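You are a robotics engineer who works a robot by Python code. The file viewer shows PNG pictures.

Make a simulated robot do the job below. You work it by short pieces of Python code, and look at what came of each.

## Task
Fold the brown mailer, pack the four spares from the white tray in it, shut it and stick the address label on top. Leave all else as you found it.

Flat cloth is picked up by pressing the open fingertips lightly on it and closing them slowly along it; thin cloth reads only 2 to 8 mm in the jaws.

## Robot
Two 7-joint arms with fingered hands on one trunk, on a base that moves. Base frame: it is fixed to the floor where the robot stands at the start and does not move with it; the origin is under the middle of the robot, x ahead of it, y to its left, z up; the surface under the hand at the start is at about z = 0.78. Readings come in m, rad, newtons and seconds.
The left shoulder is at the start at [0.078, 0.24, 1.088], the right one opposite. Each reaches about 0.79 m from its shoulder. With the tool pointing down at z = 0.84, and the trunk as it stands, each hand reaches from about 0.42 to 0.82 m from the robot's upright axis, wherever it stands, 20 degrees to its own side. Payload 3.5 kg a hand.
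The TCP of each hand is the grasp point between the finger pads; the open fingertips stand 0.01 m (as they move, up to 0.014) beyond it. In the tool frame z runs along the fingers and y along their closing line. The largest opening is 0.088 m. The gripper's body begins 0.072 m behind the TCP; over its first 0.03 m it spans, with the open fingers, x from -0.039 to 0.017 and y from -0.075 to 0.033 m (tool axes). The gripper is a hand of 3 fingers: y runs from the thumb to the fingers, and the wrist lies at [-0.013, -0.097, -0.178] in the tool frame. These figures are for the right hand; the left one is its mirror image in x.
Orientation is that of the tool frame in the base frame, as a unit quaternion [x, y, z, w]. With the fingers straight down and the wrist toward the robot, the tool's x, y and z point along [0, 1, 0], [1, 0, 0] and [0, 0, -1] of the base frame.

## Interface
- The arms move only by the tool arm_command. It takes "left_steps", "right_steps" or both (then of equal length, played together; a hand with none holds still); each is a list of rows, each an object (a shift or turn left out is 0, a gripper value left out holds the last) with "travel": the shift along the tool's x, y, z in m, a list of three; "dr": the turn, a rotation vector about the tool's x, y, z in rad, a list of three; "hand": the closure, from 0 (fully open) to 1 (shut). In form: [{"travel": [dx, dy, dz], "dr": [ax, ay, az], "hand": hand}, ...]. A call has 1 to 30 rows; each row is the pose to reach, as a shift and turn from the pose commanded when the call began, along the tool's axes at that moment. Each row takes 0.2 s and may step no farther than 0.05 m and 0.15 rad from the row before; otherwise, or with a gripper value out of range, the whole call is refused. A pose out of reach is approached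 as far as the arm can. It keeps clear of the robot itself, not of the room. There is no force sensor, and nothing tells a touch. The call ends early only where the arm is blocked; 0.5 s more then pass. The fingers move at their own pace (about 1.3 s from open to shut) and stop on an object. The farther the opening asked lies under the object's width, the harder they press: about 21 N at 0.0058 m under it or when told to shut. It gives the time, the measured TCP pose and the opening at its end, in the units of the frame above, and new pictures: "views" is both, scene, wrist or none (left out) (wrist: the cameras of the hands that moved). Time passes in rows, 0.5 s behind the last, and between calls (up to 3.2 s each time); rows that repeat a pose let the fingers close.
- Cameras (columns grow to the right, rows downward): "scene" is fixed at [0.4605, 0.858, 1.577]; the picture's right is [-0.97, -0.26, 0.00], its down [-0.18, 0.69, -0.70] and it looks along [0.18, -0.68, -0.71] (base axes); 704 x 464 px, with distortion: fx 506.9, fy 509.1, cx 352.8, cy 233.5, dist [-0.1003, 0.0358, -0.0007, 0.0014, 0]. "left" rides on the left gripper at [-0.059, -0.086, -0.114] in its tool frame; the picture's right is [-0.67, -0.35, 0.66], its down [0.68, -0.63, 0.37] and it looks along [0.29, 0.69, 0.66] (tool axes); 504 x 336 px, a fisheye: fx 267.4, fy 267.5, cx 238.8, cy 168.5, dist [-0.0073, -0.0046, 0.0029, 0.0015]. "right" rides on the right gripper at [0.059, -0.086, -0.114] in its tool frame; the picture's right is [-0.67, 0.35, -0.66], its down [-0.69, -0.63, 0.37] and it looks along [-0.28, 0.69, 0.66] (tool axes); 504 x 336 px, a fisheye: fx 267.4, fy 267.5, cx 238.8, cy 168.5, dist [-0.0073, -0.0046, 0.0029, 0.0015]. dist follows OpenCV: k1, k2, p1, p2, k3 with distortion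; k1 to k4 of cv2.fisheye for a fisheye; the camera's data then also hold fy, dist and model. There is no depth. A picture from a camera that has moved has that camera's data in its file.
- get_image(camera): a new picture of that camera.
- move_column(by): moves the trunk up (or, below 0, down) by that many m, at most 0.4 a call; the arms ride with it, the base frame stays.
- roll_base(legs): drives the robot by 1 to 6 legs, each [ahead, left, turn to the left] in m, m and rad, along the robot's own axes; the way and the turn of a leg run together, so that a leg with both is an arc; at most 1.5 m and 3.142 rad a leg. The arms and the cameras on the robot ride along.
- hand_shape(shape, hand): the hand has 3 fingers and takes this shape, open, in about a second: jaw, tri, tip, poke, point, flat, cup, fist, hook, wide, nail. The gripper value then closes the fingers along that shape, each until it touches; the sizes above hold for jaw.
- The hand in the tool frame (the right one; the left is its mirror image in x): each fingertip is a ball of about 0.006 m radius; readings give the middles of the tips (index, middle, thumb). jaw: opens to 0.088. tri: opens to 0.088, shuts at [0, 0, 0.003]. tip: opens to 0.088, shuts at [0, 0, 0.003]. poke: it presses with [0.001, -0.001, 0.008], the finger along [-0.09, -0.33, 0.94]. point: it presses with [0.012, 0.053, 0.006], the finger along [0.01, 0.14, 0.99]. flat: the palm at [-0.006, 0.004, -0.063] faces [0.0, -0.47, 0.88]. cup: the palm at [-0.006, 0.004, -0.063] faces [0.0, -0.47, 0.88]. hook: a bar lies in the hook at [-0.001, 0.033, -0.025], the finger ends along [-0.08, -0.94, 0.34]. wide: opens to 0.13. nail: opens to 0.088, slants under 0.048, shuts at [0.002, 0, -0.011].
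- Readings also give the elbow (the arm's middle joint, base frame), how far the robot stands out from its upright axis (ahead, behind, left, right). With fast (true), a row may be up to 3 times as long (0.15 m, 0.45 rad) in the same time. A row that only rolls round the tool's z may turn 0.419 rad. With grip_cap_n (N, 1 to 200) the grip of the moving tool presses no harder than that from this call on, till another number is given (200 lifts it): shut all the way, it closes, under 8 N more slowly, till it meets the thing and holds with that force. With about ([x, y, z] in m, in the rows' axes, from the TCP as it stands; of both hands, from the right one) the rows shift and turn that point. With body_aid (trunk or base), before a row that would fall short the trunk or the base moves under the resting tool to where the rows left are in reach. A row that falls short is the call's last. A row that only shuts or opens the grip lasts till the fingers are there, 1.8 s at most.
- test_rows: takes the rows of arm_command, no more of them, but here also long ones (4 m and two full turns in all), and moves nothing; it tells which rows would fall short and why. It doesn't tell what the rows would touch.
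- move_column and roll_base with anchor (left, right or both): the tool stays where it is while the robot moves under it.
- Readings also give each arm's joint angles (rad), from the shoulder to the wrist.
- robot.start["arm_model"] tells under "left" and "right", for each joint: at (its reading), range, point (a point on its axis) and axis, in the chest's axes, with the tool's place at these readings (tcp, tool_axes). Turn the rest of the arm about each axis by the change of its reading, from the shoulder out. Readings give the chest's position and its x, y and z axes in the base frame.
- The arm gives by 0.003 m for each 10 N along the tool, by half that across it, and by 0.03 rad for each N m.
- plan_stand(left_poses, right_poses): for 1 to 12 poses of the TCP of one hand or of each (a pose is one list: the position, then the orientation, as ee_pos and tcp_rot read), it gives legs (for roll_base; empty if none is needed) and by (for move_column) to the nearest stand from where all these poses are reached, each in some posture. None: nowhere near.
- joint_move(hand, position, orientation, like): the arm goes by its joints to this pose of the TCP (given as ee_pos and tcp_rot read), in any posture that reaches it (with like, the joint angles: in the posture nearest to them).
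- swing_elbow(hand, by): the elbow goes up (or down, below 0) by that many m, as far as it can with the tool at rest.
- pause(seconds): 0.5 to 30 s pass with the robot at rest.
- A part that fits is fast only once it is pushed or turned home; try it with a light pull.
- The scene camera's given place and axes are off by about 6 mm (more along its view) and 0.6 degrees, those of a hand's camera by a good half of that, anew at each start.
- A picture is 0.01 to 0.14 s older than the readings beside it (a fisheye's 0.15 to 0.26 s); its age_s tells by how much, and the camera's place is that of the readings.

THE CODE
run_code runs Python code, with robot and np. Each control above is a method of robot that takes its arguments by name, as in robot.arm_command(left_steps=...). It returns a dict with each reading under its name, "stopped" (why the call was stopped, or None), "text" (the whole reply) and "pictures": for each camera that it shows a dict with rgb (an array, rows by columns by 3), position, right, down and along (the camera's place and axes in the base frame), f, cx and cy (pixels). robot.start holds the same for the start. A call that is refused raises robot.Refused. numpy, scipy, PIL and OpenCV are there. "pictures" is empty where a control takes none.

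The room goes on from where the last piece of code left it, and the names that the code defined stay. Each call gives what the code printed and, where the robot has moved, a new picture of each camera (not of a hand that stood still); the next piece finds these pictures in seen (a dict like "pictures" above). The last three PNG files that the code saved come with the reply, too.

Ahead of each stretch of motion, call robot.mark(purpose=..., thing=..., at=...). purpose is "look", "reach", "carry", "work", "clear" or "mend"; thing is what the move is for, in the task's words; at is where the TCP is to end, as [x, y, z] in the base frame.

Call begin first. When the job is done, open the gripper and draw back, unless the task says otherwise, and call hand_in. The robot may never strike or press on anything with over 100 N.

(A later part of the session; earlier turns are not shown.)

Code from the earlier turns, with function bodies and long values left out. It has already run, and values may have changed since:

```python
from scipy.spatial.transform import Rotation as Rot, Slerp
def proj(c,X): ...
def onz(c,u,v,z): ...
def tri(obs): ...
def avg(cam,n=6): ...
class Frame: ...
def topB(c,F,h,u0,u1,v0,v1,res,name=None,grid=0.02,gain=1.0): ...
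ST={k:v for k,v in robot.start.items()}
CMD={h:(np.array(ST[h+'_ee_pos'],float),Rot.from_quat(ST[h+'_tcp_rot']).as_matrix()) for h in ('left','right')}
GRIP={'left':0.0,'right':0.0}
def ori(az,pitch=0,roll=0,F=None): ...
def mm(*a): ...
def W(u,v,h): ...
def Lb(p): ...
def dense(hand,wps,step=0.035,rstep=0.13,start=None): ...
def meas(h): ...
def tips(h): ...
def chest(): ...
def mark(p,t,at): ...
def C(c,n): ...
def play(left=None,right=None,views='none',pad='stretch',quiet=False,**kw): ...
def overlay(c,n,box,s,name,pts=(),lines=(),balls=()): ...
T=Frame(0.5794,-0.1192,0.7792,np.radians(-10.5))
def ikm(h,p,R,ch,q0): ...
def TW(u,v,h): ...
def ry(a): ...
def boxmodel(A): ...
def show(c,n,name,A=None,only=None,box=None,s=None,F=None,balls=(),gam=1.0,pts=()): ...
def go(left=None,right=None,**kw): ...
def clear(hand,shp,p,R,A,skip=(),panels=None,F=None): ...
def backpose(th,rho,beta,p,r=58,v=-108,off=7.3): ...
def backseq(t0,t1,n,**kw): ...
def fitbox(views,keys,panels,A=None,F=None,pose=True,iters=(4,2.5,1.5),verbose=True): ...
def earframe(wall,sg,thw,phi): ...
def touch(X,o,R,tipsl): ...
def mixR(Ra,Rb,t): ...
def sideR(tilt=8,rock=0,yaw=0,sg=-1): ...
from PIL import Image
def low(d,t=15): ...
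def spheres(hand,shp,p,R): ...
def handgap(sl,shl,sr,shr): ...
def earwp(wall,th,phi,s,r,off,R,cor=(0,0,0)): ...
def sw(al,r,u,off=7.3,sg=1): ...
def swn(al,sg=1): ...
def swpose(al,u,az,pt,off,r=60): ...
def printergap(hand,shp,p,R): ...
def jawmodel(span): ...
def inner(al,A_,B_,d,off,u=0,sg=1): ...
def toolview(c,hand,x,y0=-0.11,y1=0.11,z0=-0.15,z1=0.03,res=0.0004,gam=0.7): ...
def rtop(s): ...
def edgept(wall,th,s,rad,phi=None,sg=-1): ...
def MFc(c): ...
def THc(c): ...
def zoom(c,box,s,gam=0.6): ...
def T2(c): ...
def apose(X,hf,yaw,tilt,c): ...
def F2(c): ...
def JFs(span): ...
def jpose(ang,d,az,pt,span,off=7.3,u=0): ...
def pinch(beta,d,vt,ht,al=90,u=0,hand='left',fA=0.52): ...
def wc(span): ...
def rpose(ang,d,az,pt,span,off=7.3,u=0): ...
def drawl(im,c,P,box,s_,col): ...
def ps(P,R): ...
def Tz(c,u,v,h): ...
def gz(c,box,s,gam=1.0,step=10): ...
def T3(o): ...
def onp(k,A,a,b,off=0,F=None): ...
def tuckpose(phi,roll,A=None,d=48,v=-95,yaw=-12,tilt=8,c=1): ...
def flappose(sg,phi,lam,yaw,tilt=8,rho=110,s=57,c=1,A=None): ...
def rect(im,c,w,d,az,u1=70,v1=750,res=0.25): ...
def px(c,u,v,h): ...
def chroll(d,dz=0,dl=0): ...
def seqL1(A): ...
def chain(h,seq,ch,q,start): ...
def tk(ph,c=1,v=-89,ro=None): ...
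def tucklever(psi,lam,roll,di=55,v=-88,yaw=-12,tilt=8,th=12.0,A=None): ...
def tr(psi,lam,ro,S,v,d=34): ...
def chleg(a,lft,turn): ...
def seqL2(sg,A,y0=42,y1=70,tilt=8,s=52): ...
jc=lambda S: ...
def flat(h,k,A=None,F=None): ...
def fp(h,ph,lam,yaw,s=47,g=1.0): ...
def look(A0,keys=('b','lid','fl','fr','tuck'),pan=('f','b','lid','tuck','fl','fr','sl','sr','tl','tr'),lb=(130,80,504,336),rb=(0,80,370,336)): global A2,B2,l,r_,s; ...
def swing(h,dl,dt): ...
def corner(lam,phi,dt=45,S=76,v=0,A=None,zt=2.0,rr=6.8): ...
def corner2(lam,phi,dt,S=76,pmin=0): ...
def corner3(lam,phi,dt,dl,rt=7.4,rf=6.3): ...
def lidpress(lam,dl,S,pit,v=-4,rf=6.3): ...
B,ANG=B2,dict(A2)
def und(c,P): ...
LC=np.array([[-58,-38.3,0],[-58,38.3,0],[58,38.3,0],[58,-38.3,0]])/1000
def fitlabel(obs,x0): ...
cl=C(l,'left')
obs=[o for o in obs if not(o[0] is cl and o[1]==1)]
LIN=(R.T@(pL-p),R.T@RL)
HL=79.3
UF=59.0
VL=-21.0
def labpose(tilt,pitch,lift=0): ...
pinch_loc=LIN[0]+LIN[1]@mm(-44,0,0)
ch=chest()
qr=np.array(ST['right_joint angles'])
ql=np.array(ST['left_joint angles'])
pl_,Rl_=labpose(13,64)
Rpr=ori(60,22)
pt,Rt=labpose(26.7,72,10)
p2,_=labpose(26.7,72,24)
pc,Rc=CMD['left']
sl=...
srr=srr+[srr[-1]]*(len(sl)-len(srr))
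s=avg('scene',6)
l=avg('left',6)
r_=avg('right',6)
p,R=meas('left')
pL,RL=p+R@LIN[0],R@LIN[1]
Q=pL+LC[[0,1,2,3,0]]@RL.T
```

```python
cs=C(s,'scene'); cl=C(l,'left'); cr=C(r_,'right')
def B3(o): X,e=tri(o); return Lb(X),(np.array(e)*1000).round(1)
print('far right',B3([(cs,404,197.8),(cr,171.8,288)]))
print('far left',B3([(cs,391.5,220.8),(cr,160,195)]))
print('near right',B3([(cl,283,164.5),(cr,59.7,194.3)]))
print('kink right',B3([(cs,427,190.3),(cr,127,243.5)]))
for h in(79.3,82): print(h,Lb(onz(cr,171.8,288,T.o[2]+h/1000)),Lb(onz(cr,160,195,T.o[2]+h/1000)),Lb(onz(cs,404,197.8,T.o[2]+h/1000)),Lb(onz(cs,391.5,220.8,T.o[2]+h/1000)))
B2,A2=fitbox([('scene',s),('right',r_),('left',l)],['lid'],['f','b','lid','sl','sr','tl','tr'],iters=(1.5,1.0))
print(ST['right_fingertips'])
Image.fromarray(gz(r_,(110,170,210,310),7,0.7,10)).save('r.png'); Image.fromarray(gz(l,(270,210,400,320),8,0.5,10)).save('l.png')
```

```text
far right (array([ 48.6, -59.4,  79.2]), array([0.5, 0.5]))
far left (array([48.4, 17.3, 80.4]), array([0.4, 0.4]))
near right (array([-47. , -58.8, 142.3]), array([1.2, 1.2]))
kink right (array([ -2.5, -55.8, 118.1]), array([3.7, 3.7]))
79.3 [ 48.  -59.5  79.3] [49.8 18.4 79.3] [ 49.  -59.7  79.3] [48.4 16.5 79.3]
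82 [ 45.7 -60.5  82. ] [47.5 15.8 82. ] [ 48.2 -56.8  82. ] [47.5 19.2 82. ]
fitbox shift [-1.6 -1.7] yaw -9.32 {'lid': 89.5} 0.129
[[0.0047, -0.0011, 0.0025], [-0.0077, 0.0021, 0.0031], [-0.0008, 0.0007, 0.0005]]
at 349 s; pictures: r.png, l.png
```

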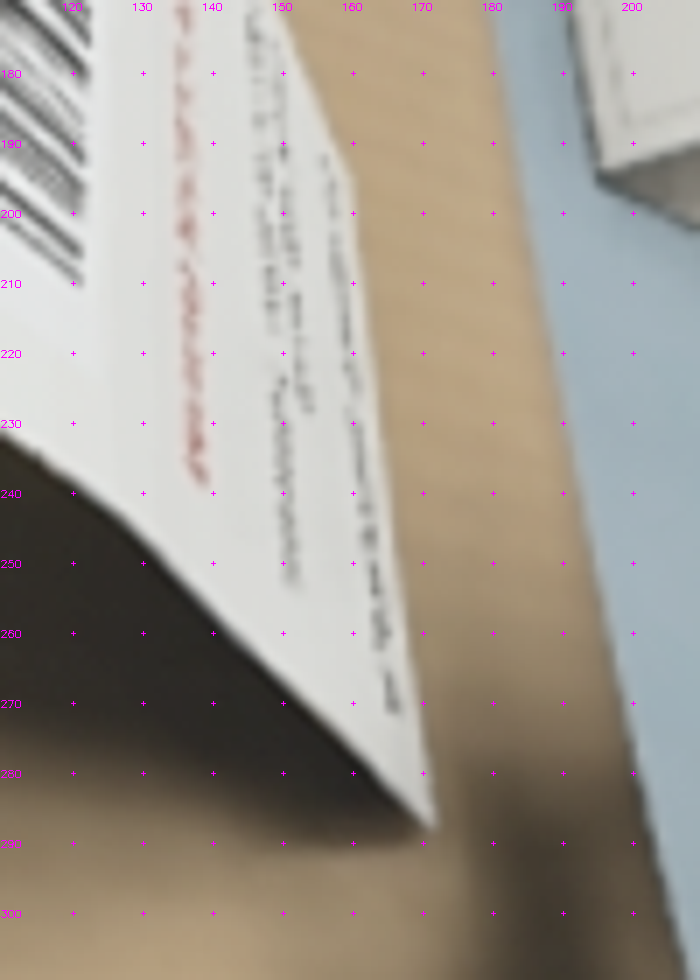

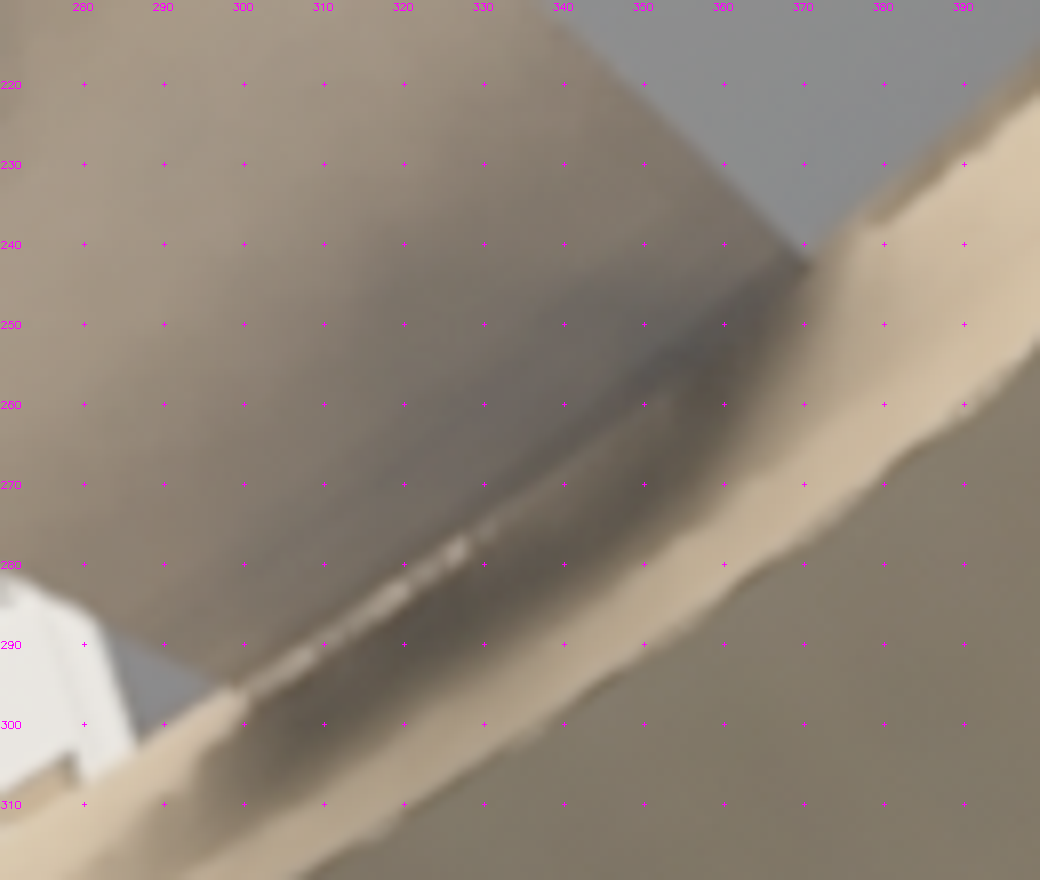

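```python
pc,Rc=CMD['left']
go(left=[(pc+B.R@mm(1,0,4),Rc,1.0),(pc+B.R@mm(6,0,4.5),Rc,1.0),(pc+B.R@mm(9.5,0,2),Rc,1.0),(pc+B.R@mm(9.5,0,-0.5),Rc,1.0)])
s=avg('scene',6); l=avg('left',6); r_=avg('right',6); print(ST['left_fingertips'])
cs=C(s,'scene'); cl=C(l,'left'); cr=C(r_,'right')
a=topB(cr,B,HL/1000,-0.03,0.10,-0.09,0.05,0.00025,grid=0.01); b=topB(cs,B,HL/1000,-0.03,0.10,-0.09,0.05,0.00025,grid=0.01)
Image.fromarray(np.hstack([a,b])).save('a.png')
```

```text
EXTRA ["left joints allow a turn about the tool's z of: [2.443, -0.698]"]
left tcpB [-24.4 -20.8 137.9] meas-cmd(B,mm) [-0.8  1.1  0.8] rot err deg [-0.1  0.1 -0.4] gap 0.0 tipsB [[-20.1, -27.9, 140.8], [-21.6, -11.1, 140.7], [-23.6, -21.9, 133.7]]
[[-0.007, 0.0041, 0.0032], [0.0098, 0.0035, 0.0017], [-0.001, -0.0037, 0.0021]]
at 351 s; pictures: scene, left, a.png
```

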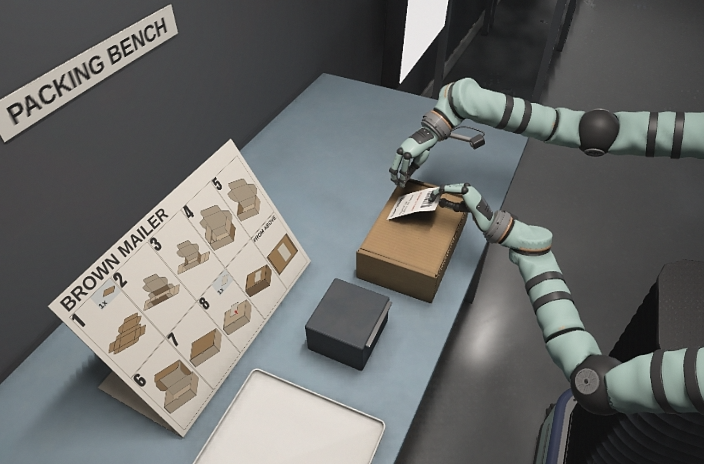

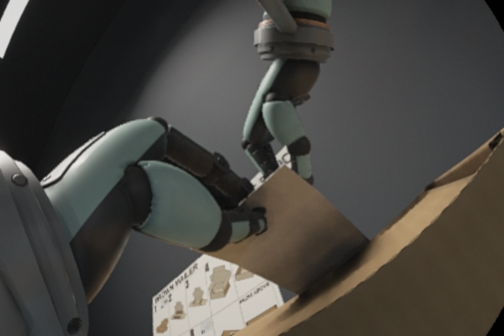

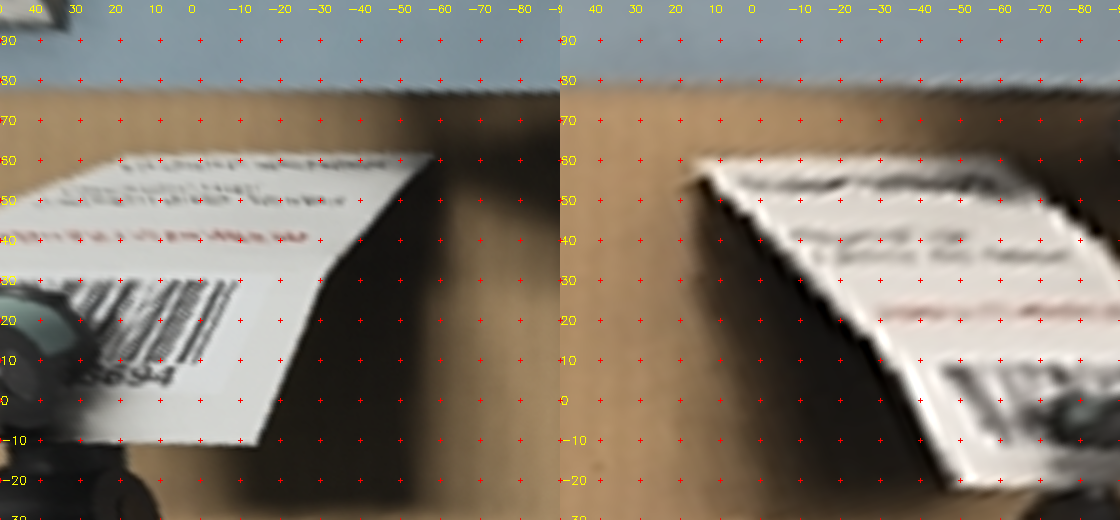

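```python
def lp(u,h,pit):
    R=ori(0,pit); return (W(u,VL-1.5,h)-R@pinch_loc+B.R@mm(0.8,-1.1,-1.0),R,1.0)
sl=[lp(-28.5,131,71.5),lp(-32.5,124.5,70),lp(-35,118,68),lp(-36.6,112,66),lp(-37.3,107,65),lp(-37.5,104,64)]
print([Lb(p).tolist() for p,R,g in sl],Lb(CMD['left'][0]))
pin=W(42,VL+1,86.2)
srr=[(W(48,-28,132),Rpr,1.0),(W(45,-23,124),Rpr,1.0),(W(43,-20,116),Rpr,1.0),(W(42,-20,108),Rpr,1.0),(W(42,-20,101),Rpr,1.0),(W(42,-20,96),Rpr,1.0)]
print(handgap(sl,jawmodel(.012),srr,jawmodel(.012)))
go(left=sl,right=srr)
s=avg('scene',6); l=avg('left',6); r_=avg('right',6); print(ST['left_fingertips'],ST['right_fingertips'])
cs=C(s,'scene'); cl=C(l,'left'); cr=C(r_,'right')
a=topB(cr,B,HL/1000,-0.07,0.10,-0.09,0.05,0.00025,grid=0.01); b=topB(cs,B,HL/1000,-0.07,0.10,-0.09,0.05,0.00025,grid=0.01)
Image.fromarray(np.hstack([a,b])).save('a.png')
Image.fromarray(zoom(r_,(0,20,300,320),3.3,0.8)).save('r.png')
```

```text
[[-28.7, -24.0, 132.5], [-32.6, -24.0, 126.0], [-35.0, -24.0, 119.5], [-36.5, -24.0, 113.5], [-37.2, -24.0, 108.6], [-37.3, -24.0, 105.6]] [-23.6 -21.9 137.1]
[46, 44, 43, 42, 42, 42]
EXTRA ["left joints allow a turn about the tool's z of: [2.443, -0.698]", "right joints allow a turn about the tool's z of: [2.269, -0.175]"]
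left tcpB [-36.9 -24.6 107.9] meas-cmd(B,mm) [ 0.5 -0.6  2.3] rot err deg [ 0.  -0.  -0.3] gap 0.0 tipsB [[-32.2, -31.6, 110.2], [-33.8, -14.8, 110.3], [-36.6, -25.6, 103.7]]
right tcpB [ 43.4 -18.8  96.2] meas-cmd(B,mm) [1.4 1.2 0.2] rot err deg [ 0.1 -0.3 -0. ] gap 0.0 tipsB [[39.3, -16.5, 93.4], [51.6, -20.0, 94.2], [44.5, -18.5, 96.0]]
[[-0.007, 0.0041, 0.0032], [0.0098, 0.0035, 0.0017], [-0.001, -0.0037, 0.0021]] [[0.0047, -0.0011, 0.0025], [-0.0077, 0.0021, 0.0031], [-0.0008, 0.0007, 0.0005]]
at 352 s; pictures: scene, right, left, a.png, r.png
```

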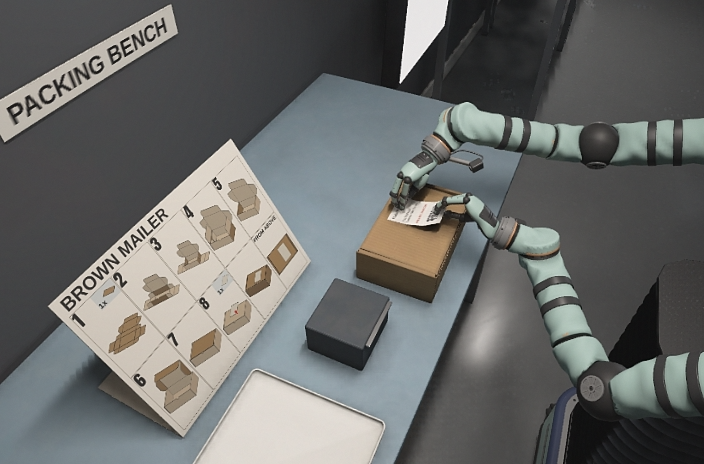

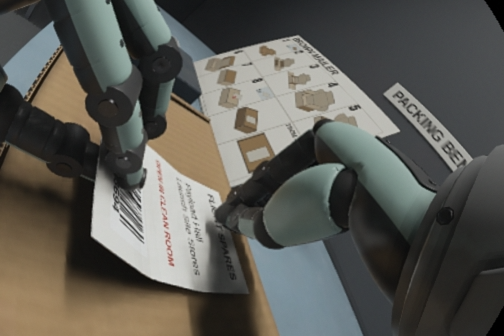

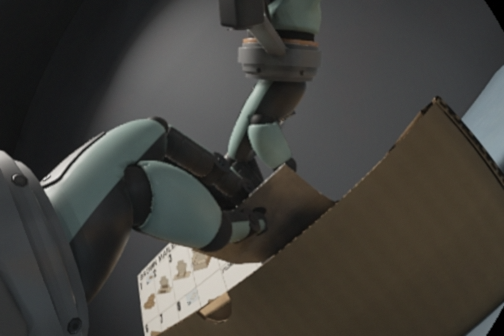

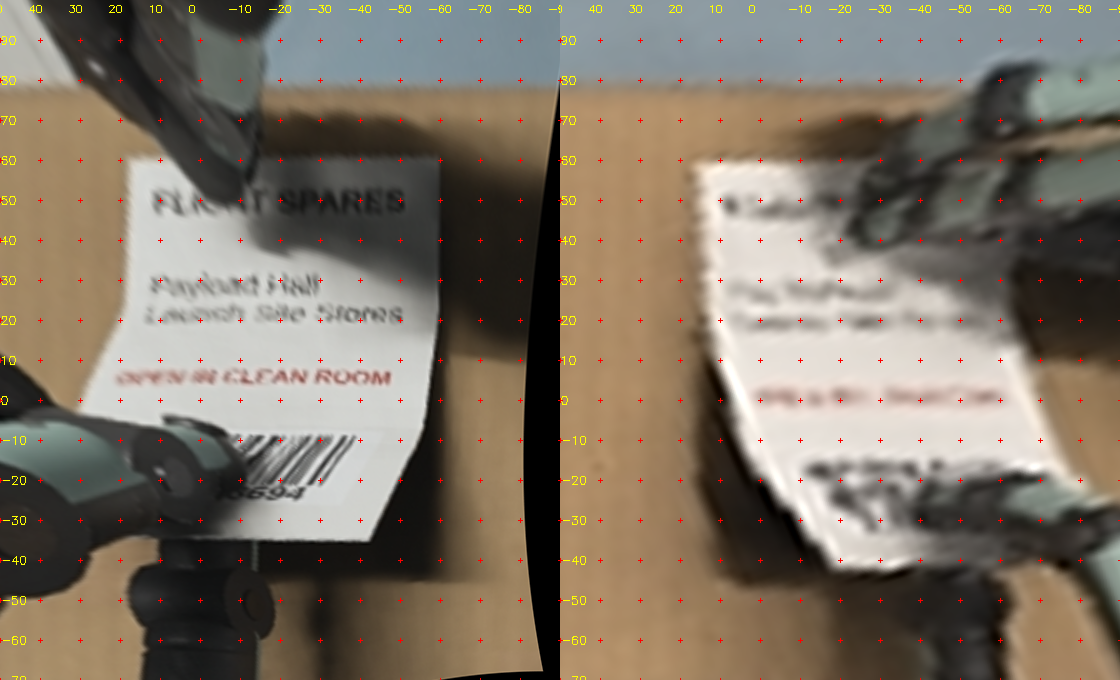

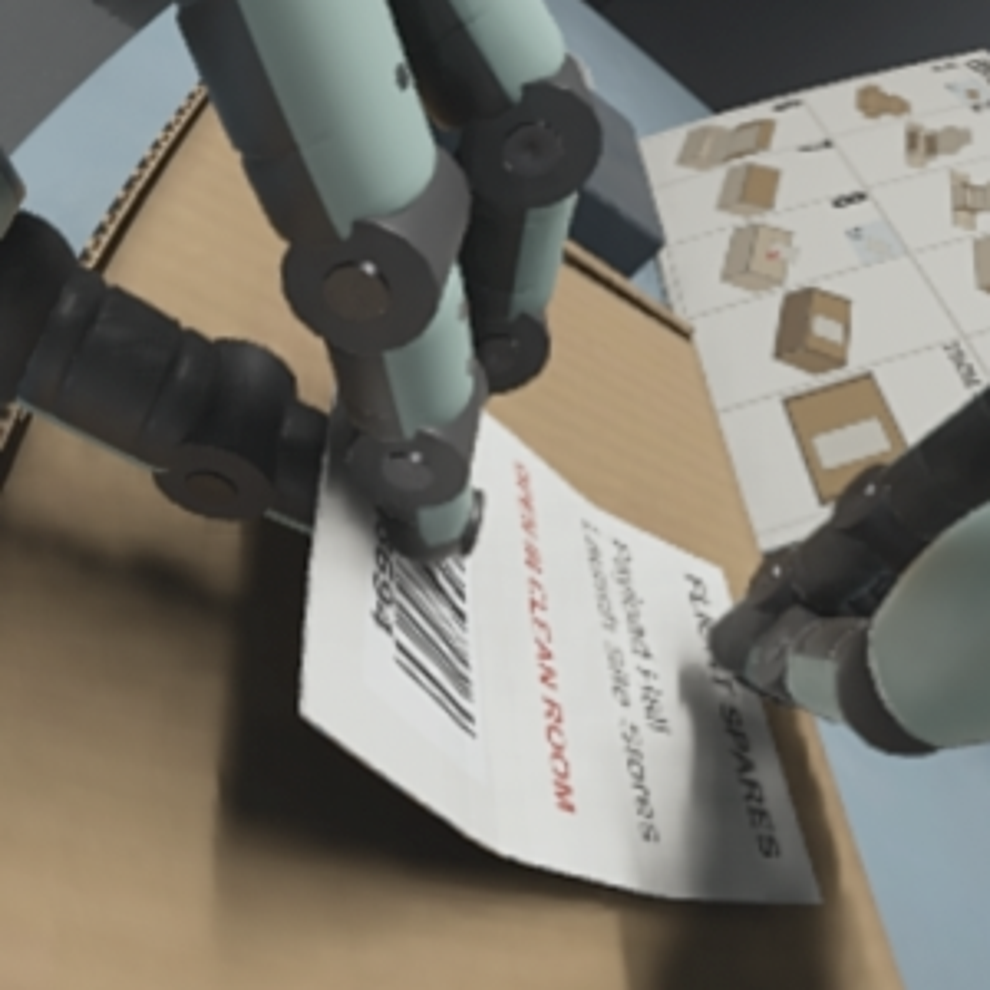

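```python
pin=W(39,VL-0.5,85.3)
mark('work','address label',pin)
go(right=[(W(39.5,VL-0.5,90),Rpr,1.0),(W(39,VL-0.5,87),Rpr,1.0),(pin,Rpr,1.0),(pin,Rpr,1.0)])
print(ST['right_fingertips'])
pc,Rc=CMD['left']; g=jc(27)
sl=[(pc+B.R@mm(0,0,1),Rc,g),(pc+B.R@mm(0,0,2),Rc,g),(pc+B.R@mm(-10,0,3),Rc,g),(pc+B.R@mm(-24,0,4),Rc,g),(pc+B.R@mm(-42,3,6),Rc,g),(pc+B.R@mm(-65,14,12),Rc,g)]
for p,R,g_ in sl: print(low(clear('left',jawmodel(.027),p,R,ANG,panels=['lid','f']),12),end=' ')
sl+=dense('left',[(W(-135,75,135),ori(0,64),jc(45),0.035),(W(-150,190,145),ori(0,64),jc(70),0.04)],start=sl[-1][:2])
sl=[(p,R,g if i<6 else jc(27+(i-5)*8)) for i,(p,R,g_) in enumerate(sl)]
mark('clear','address label',sl[-1][0])
go(left=sl)
s=avg('scene',6); l=avg('left',6); r_=avg('right',6)
cs=C(s,'scene'); cl=C(l,'left'); cr=C(r_,'right')
a=topB(cr,B,HL/1000,-0.09,0.10,-0.09,0.05,0.00025,grid=0.01); b=topB(cs,B,HL/1000,-0.09,0.10,-0.09,0.05,0.00025,grid=0.01)
Image.fromarray(np.hstack([a,b])).save('a.png')
Image.fromarray(zoom(r_,(0,20,300,320),3.3,0.8)).save('r.png')
```

```text
EXTRA ["right joints allow a turn about the tool's z of: [2.269, -0.175]"]
right tcpB [ 39.8 -20.8  90.3] meas-cmd(B,mm) [0.8 0.7 5. ] rot err deg [ 0.2 -0.4 -0.1] gap 0.0 tipsB [[35.8, -18.5, 87.5], [48.5, -21.9, 89.0], [41.0, -20.5, 90.1]]
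[[0.0047, -0.0011, 0.0025], [-0.008, 0.0026, 0.0025], [-0.0008, 0.0007, 0.0005]]
{'thumb': (8, 'lid')} {'thumb': (9, 'lid')} {'thumb': (10, 'lid')} {'thumb': (11, 'lid')} {} {} EXTRA ["left joints allow a turn about the tool's z of: [5.76, -1.222]"]
left tcpB [-152.8  189.6  147.6] meas-cmd(B,mm) [-2.8 -0.4  2.6] rot err deg [-0.   0.  -0.2] gap 0.0628 tipsB [[-134.9, 183.7, 179.2], [-133.7, 200.1, 180.4], [-167.0, 189.5, 111.8]]
at 358 s; pictures: scene, right, left, a.png, r.png
```

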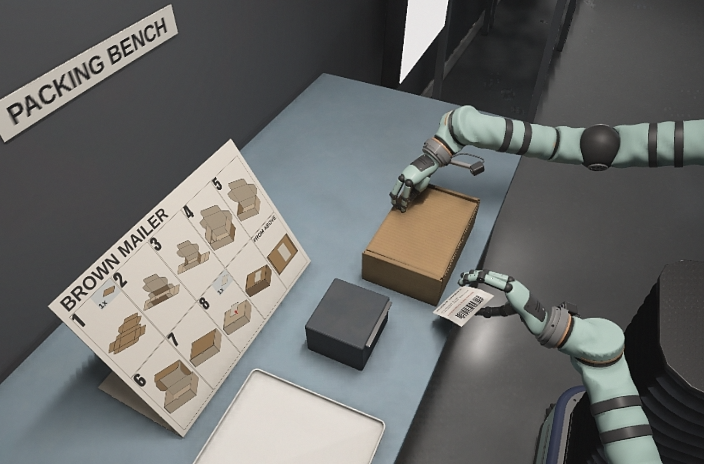

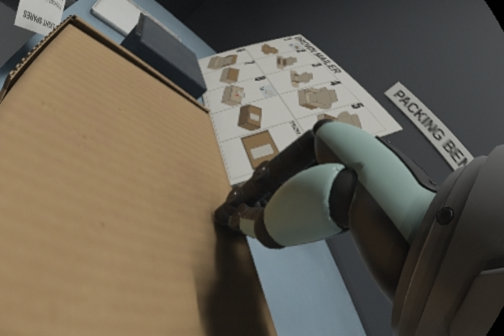

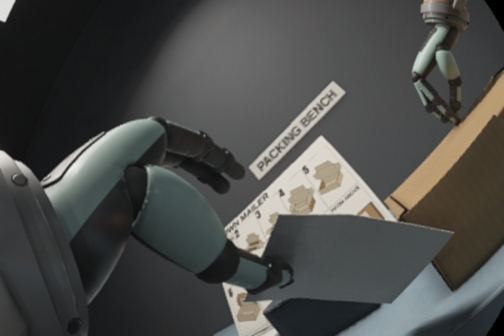

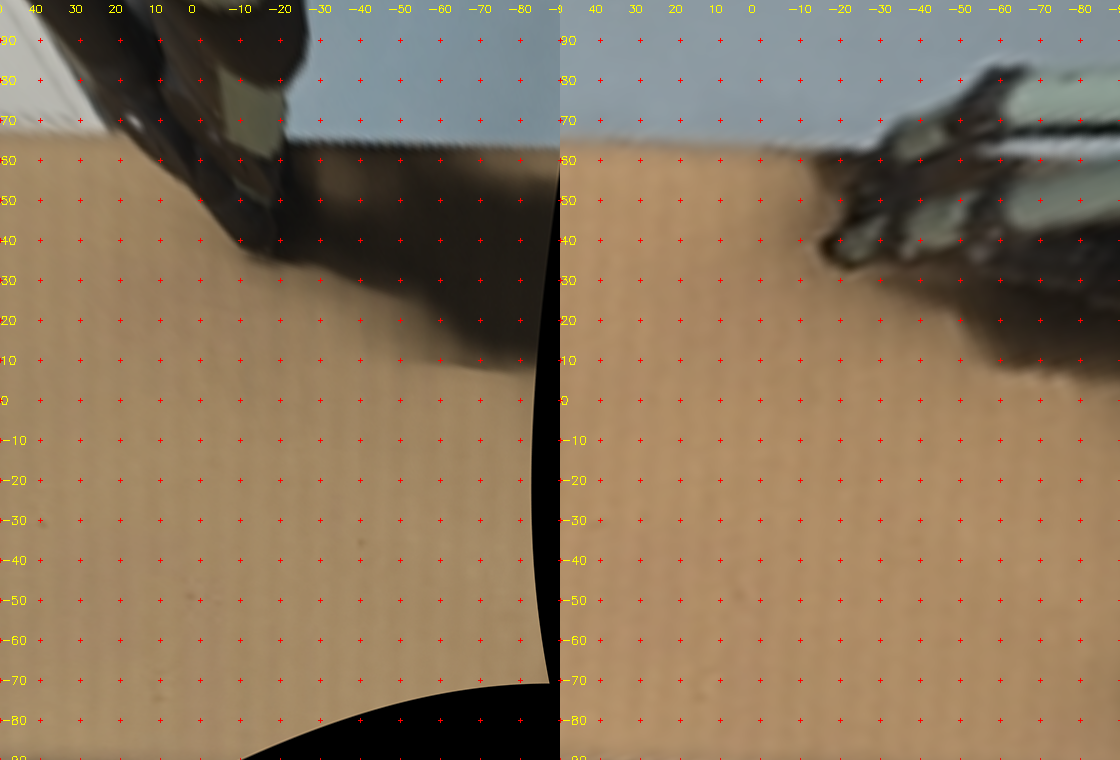

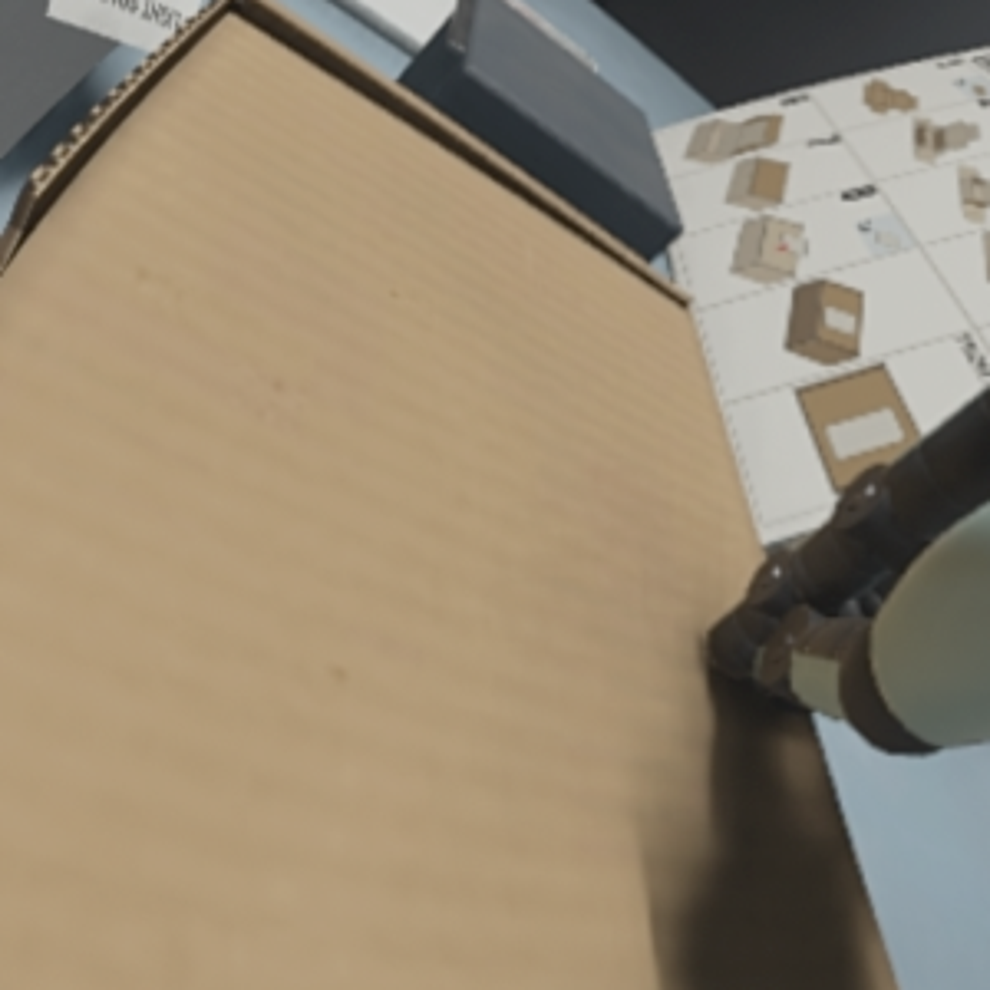

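```python
s=avg('scene',10); l=avg('left',10); r_=avg('right',6)
Image.fromarray(gz(s,(420,255,540,345),9,0.7,10)).save('s.png')
Image.fromarray(gz(l,(200,190,470,336),4.2,0.5,20)).save('l.png')
Image.fromarray(zoom(l,(225,230,325,315),11,0.4)).save('l2.png')
print(ST['left_fingertips'],ST['left_finger_gap'],GRIP)
```

```text
[[-0.0058, 0.0362, 0.0022], [0.0106, 0.0378, 0.0027], [-0.0001, -0.0384, 0.0029]] 0.0628 {'left': 0.28735632183908044, 'right': 1.0}
at 358 s; pictures: s.png, l.png, l2.png
```

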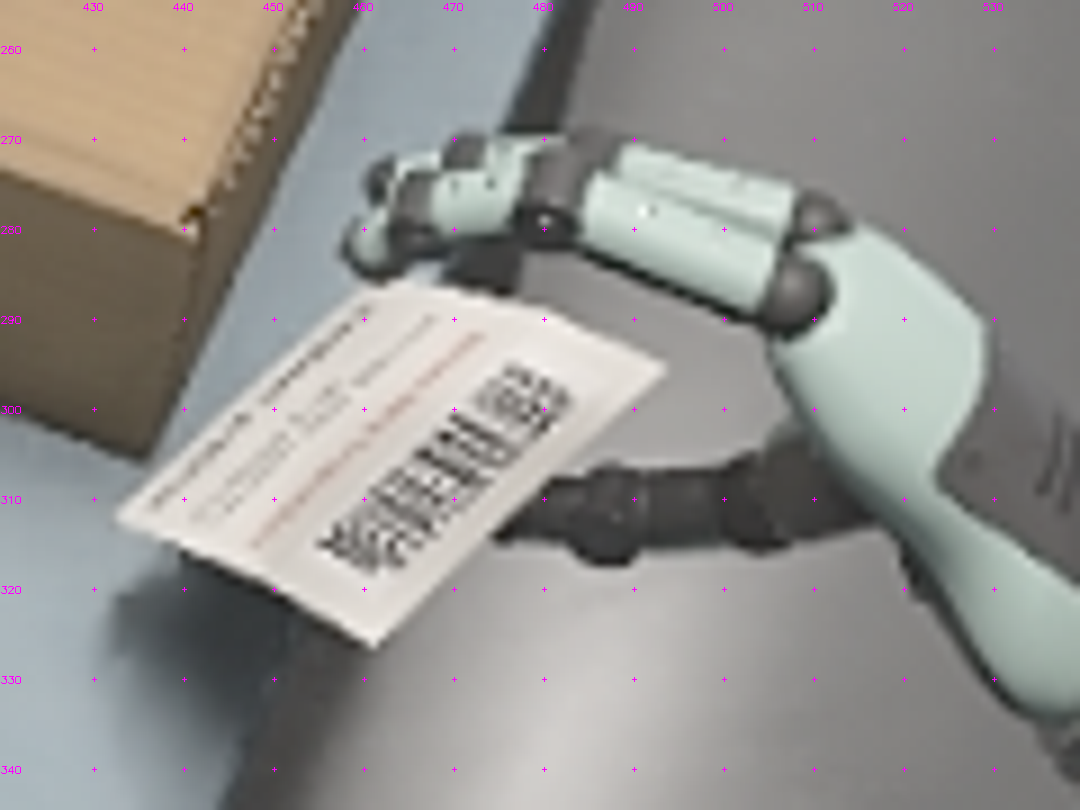

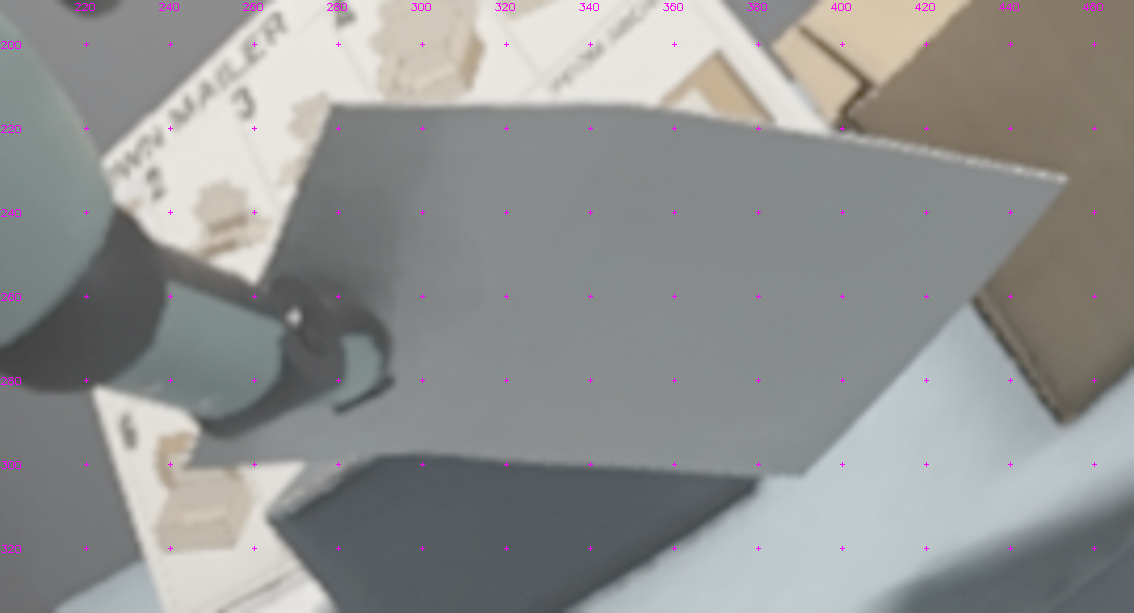

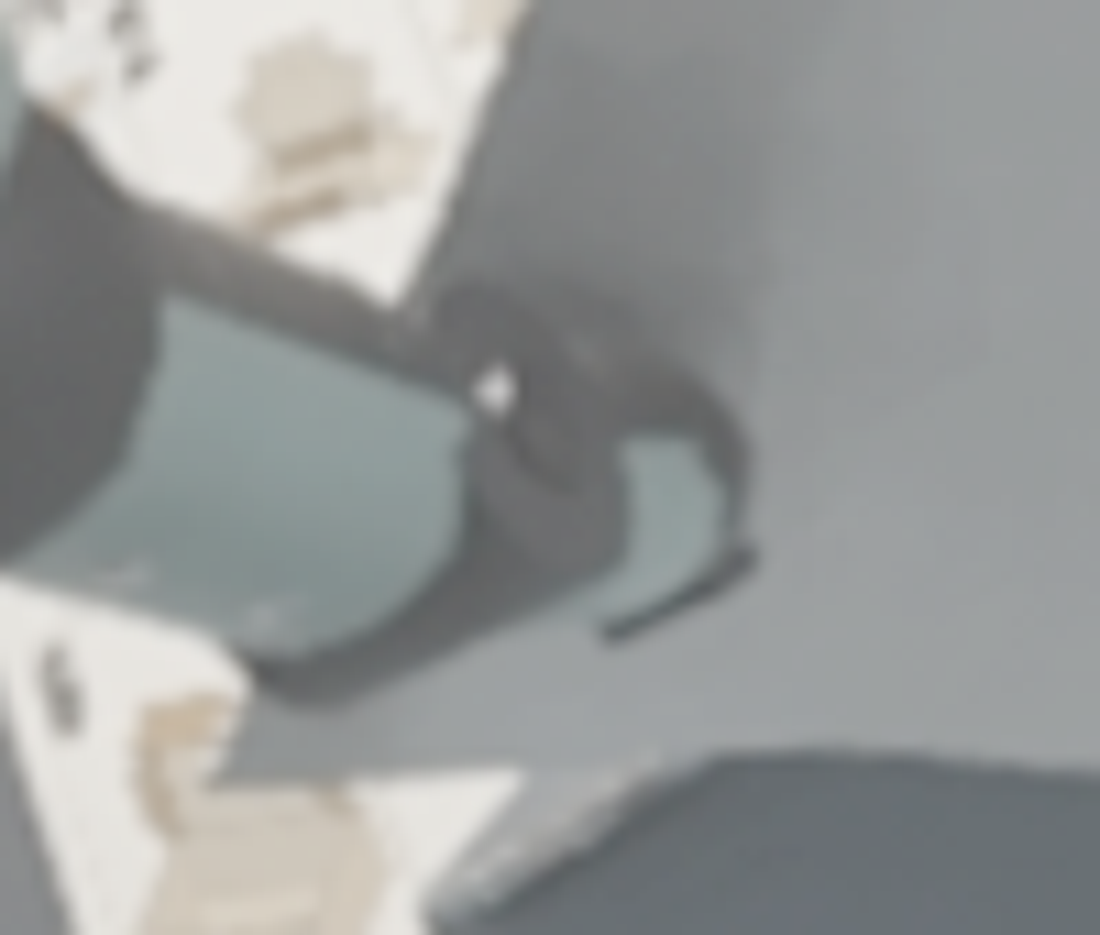

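```python
cs=C(s,'scene'); cl=C(l,'left'); cr=C(r_,'right')
p,R=meas('left'); P={}
for k,o in(('NR',[(cs,493.7,295.5),(cl,278,214)]),('NL',[(cs,461,326.9),(cl,243,301)]),('FL',[(cs,432.3,312),(cl,391,302.5)]),('FR',[(cs,463,285),(cl,454,232)]),('KR',[(cs,480.5,289),(cl,351,214.5)]),('KL',[(cs,449.5,319.3),(cl,296,297.5)])):
    X,e=tri(o); P[k]=X; print(k,Lb(X),'tool',(R.T@(X-p)*1000).round(1),(np.array(e)*1000).round(1))
ey=P['NL']-P['NR']; print(np.linalg.norm(ey)); ey/=np.linalg.norm(ey); ex=(P['KR']+P['KL']-P['NR']-P['NL'])/2; print(np.linalg.norm(ex)); ex-=ey*(ex@ey); ex/=np.linalg.norm(ex); Rn=np.array([ex,ey,np.cross(ex,ey)]).T
print('thumb in label',((tips('left')[2]-(P['NR']+P['NL'])/2)@Rn*1000).round(1),'label ZYX in B',Rot.from_matrix(B.R.T@Rn).as_euler('ZYX',degrees=True).round(1),'normal in tool',(R.T@Rn[:,2]).round(2))
B2,A2=fitbox([('scene',s),('right',r_),('left',l)],['lid'],['f','b','lid','sl','sr','tl','tr'],F=Frame(*B.w(mm(-14,0,0)),B.yaw+0.02)); print((T.l(B2.o)*1000).round(1))
show(s,'scene','s.png',A=A2,F=B2,box=(340,160,520,330),gam=0.8,only=['f','b','lid','sl','sr','tl','tr'])
```

```text
NR [-186.3  164.2  132.3] tool [-25.4 -28.4 -23.3] [0.4 0.4]
NL [-151.6  227.9  108.8] tool [ 38.3 -34.4  18. ] [1.3 1.3]
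FL [-92.2 166.7  33.3] tool [-22.6 -76.1 104.6] [1.8 1.8]
FR [-128.4  103.6   57.7] tool [-85.9 -70.   61.6] [2. 2.]
KR [-162.2  143.5  111.9] tool [-46.1 -36.2   7.3] [0.4 0.4]
KL [-129.2  207.9   89.2] tool [ 18.4 -42.2  46.7] [0.2 0.2]
0.07620263349804508
0.03676586199085965
thumb in label [ 9.6 -1.9 -5.3] label ZYX in B [-40.8  33.1 -21.6] normal in tool [-0.05  0.97  0.22]
fitbox shift [-2.3 -0.3] yaw -10.89 {'lid': 89.8} 0.152
[-104.9  217.8    0. ]
at 358 s; pictures: s.png
```

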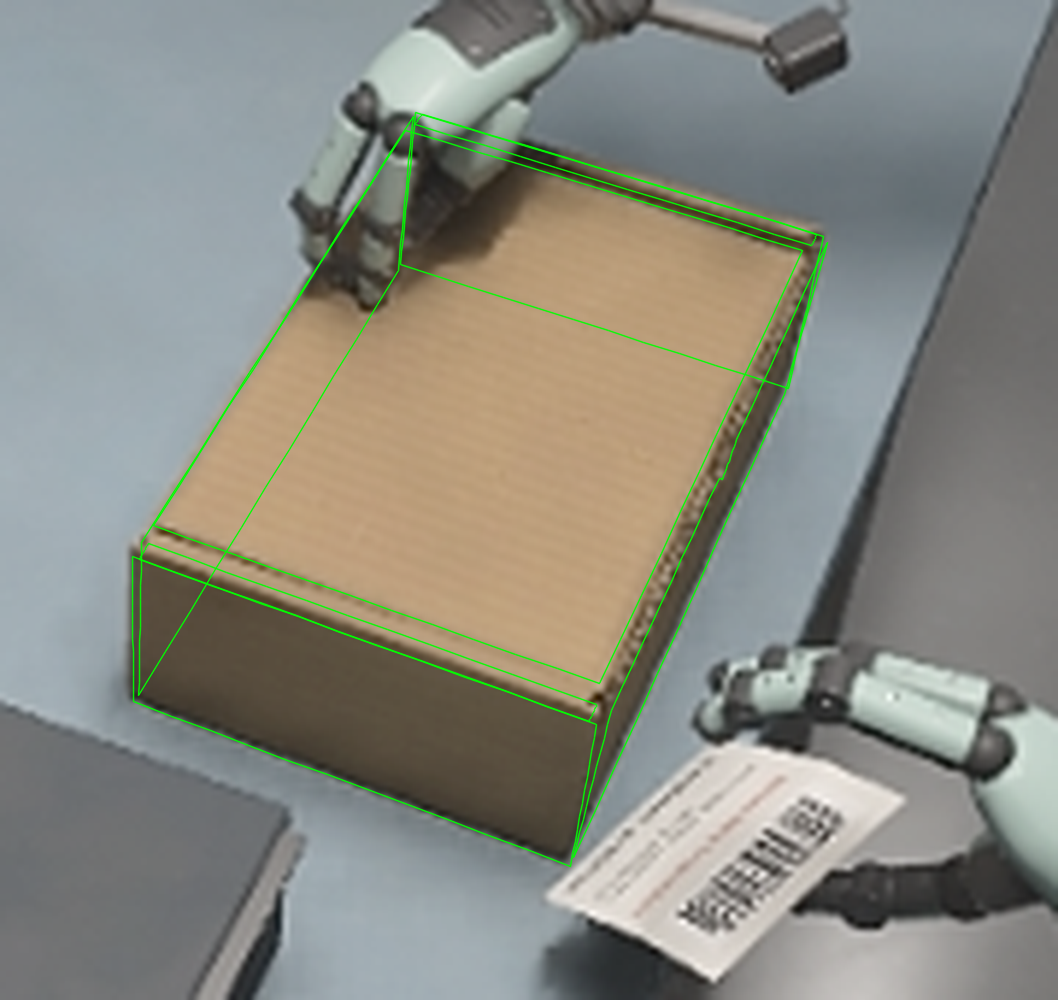

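```python
B,ANG=B2,dict(A2,lid=90.0)
pc,Rc=CMD['left']
mark('mend','address label',pc)
play(left=[(pc,Rc,1.0)],grip_cap_n=5)
s=avg('scene',8); l=avg('left',8)
Image.fromarray(gz(s,(420,245,540,335),9,0.7,10)).save('s.png')
Image.fromarray(gz(l,(170,140,460,336),4,0.5,20)).save('l.png')
print(ST['left_fingertips'],ST['left_finger_gap'])
```

```text
EXTRA ["left joints allow a turn about the tool's z of: [5.76, -1.222]"]
left tcpB [-143.3  184.8  147.7] meas-cmd(B,mm) [-2.8 -0.5  2.7] rot err deg [-0.   0.  -0.2] gap 0.0 tipsB [[-139.9, 179.5, 148.1], [-138.9, 193.8, 149.2], [-144.2, 185.4, 137.5]]
[[-0.0054, 0.0018, 0.0027], [0.0088, 0.0034, 0.0036], [0.0006, -0.0095, 0.0037]] 0.0
at 360 s; pictures: scene, left, s.png, l.png
```

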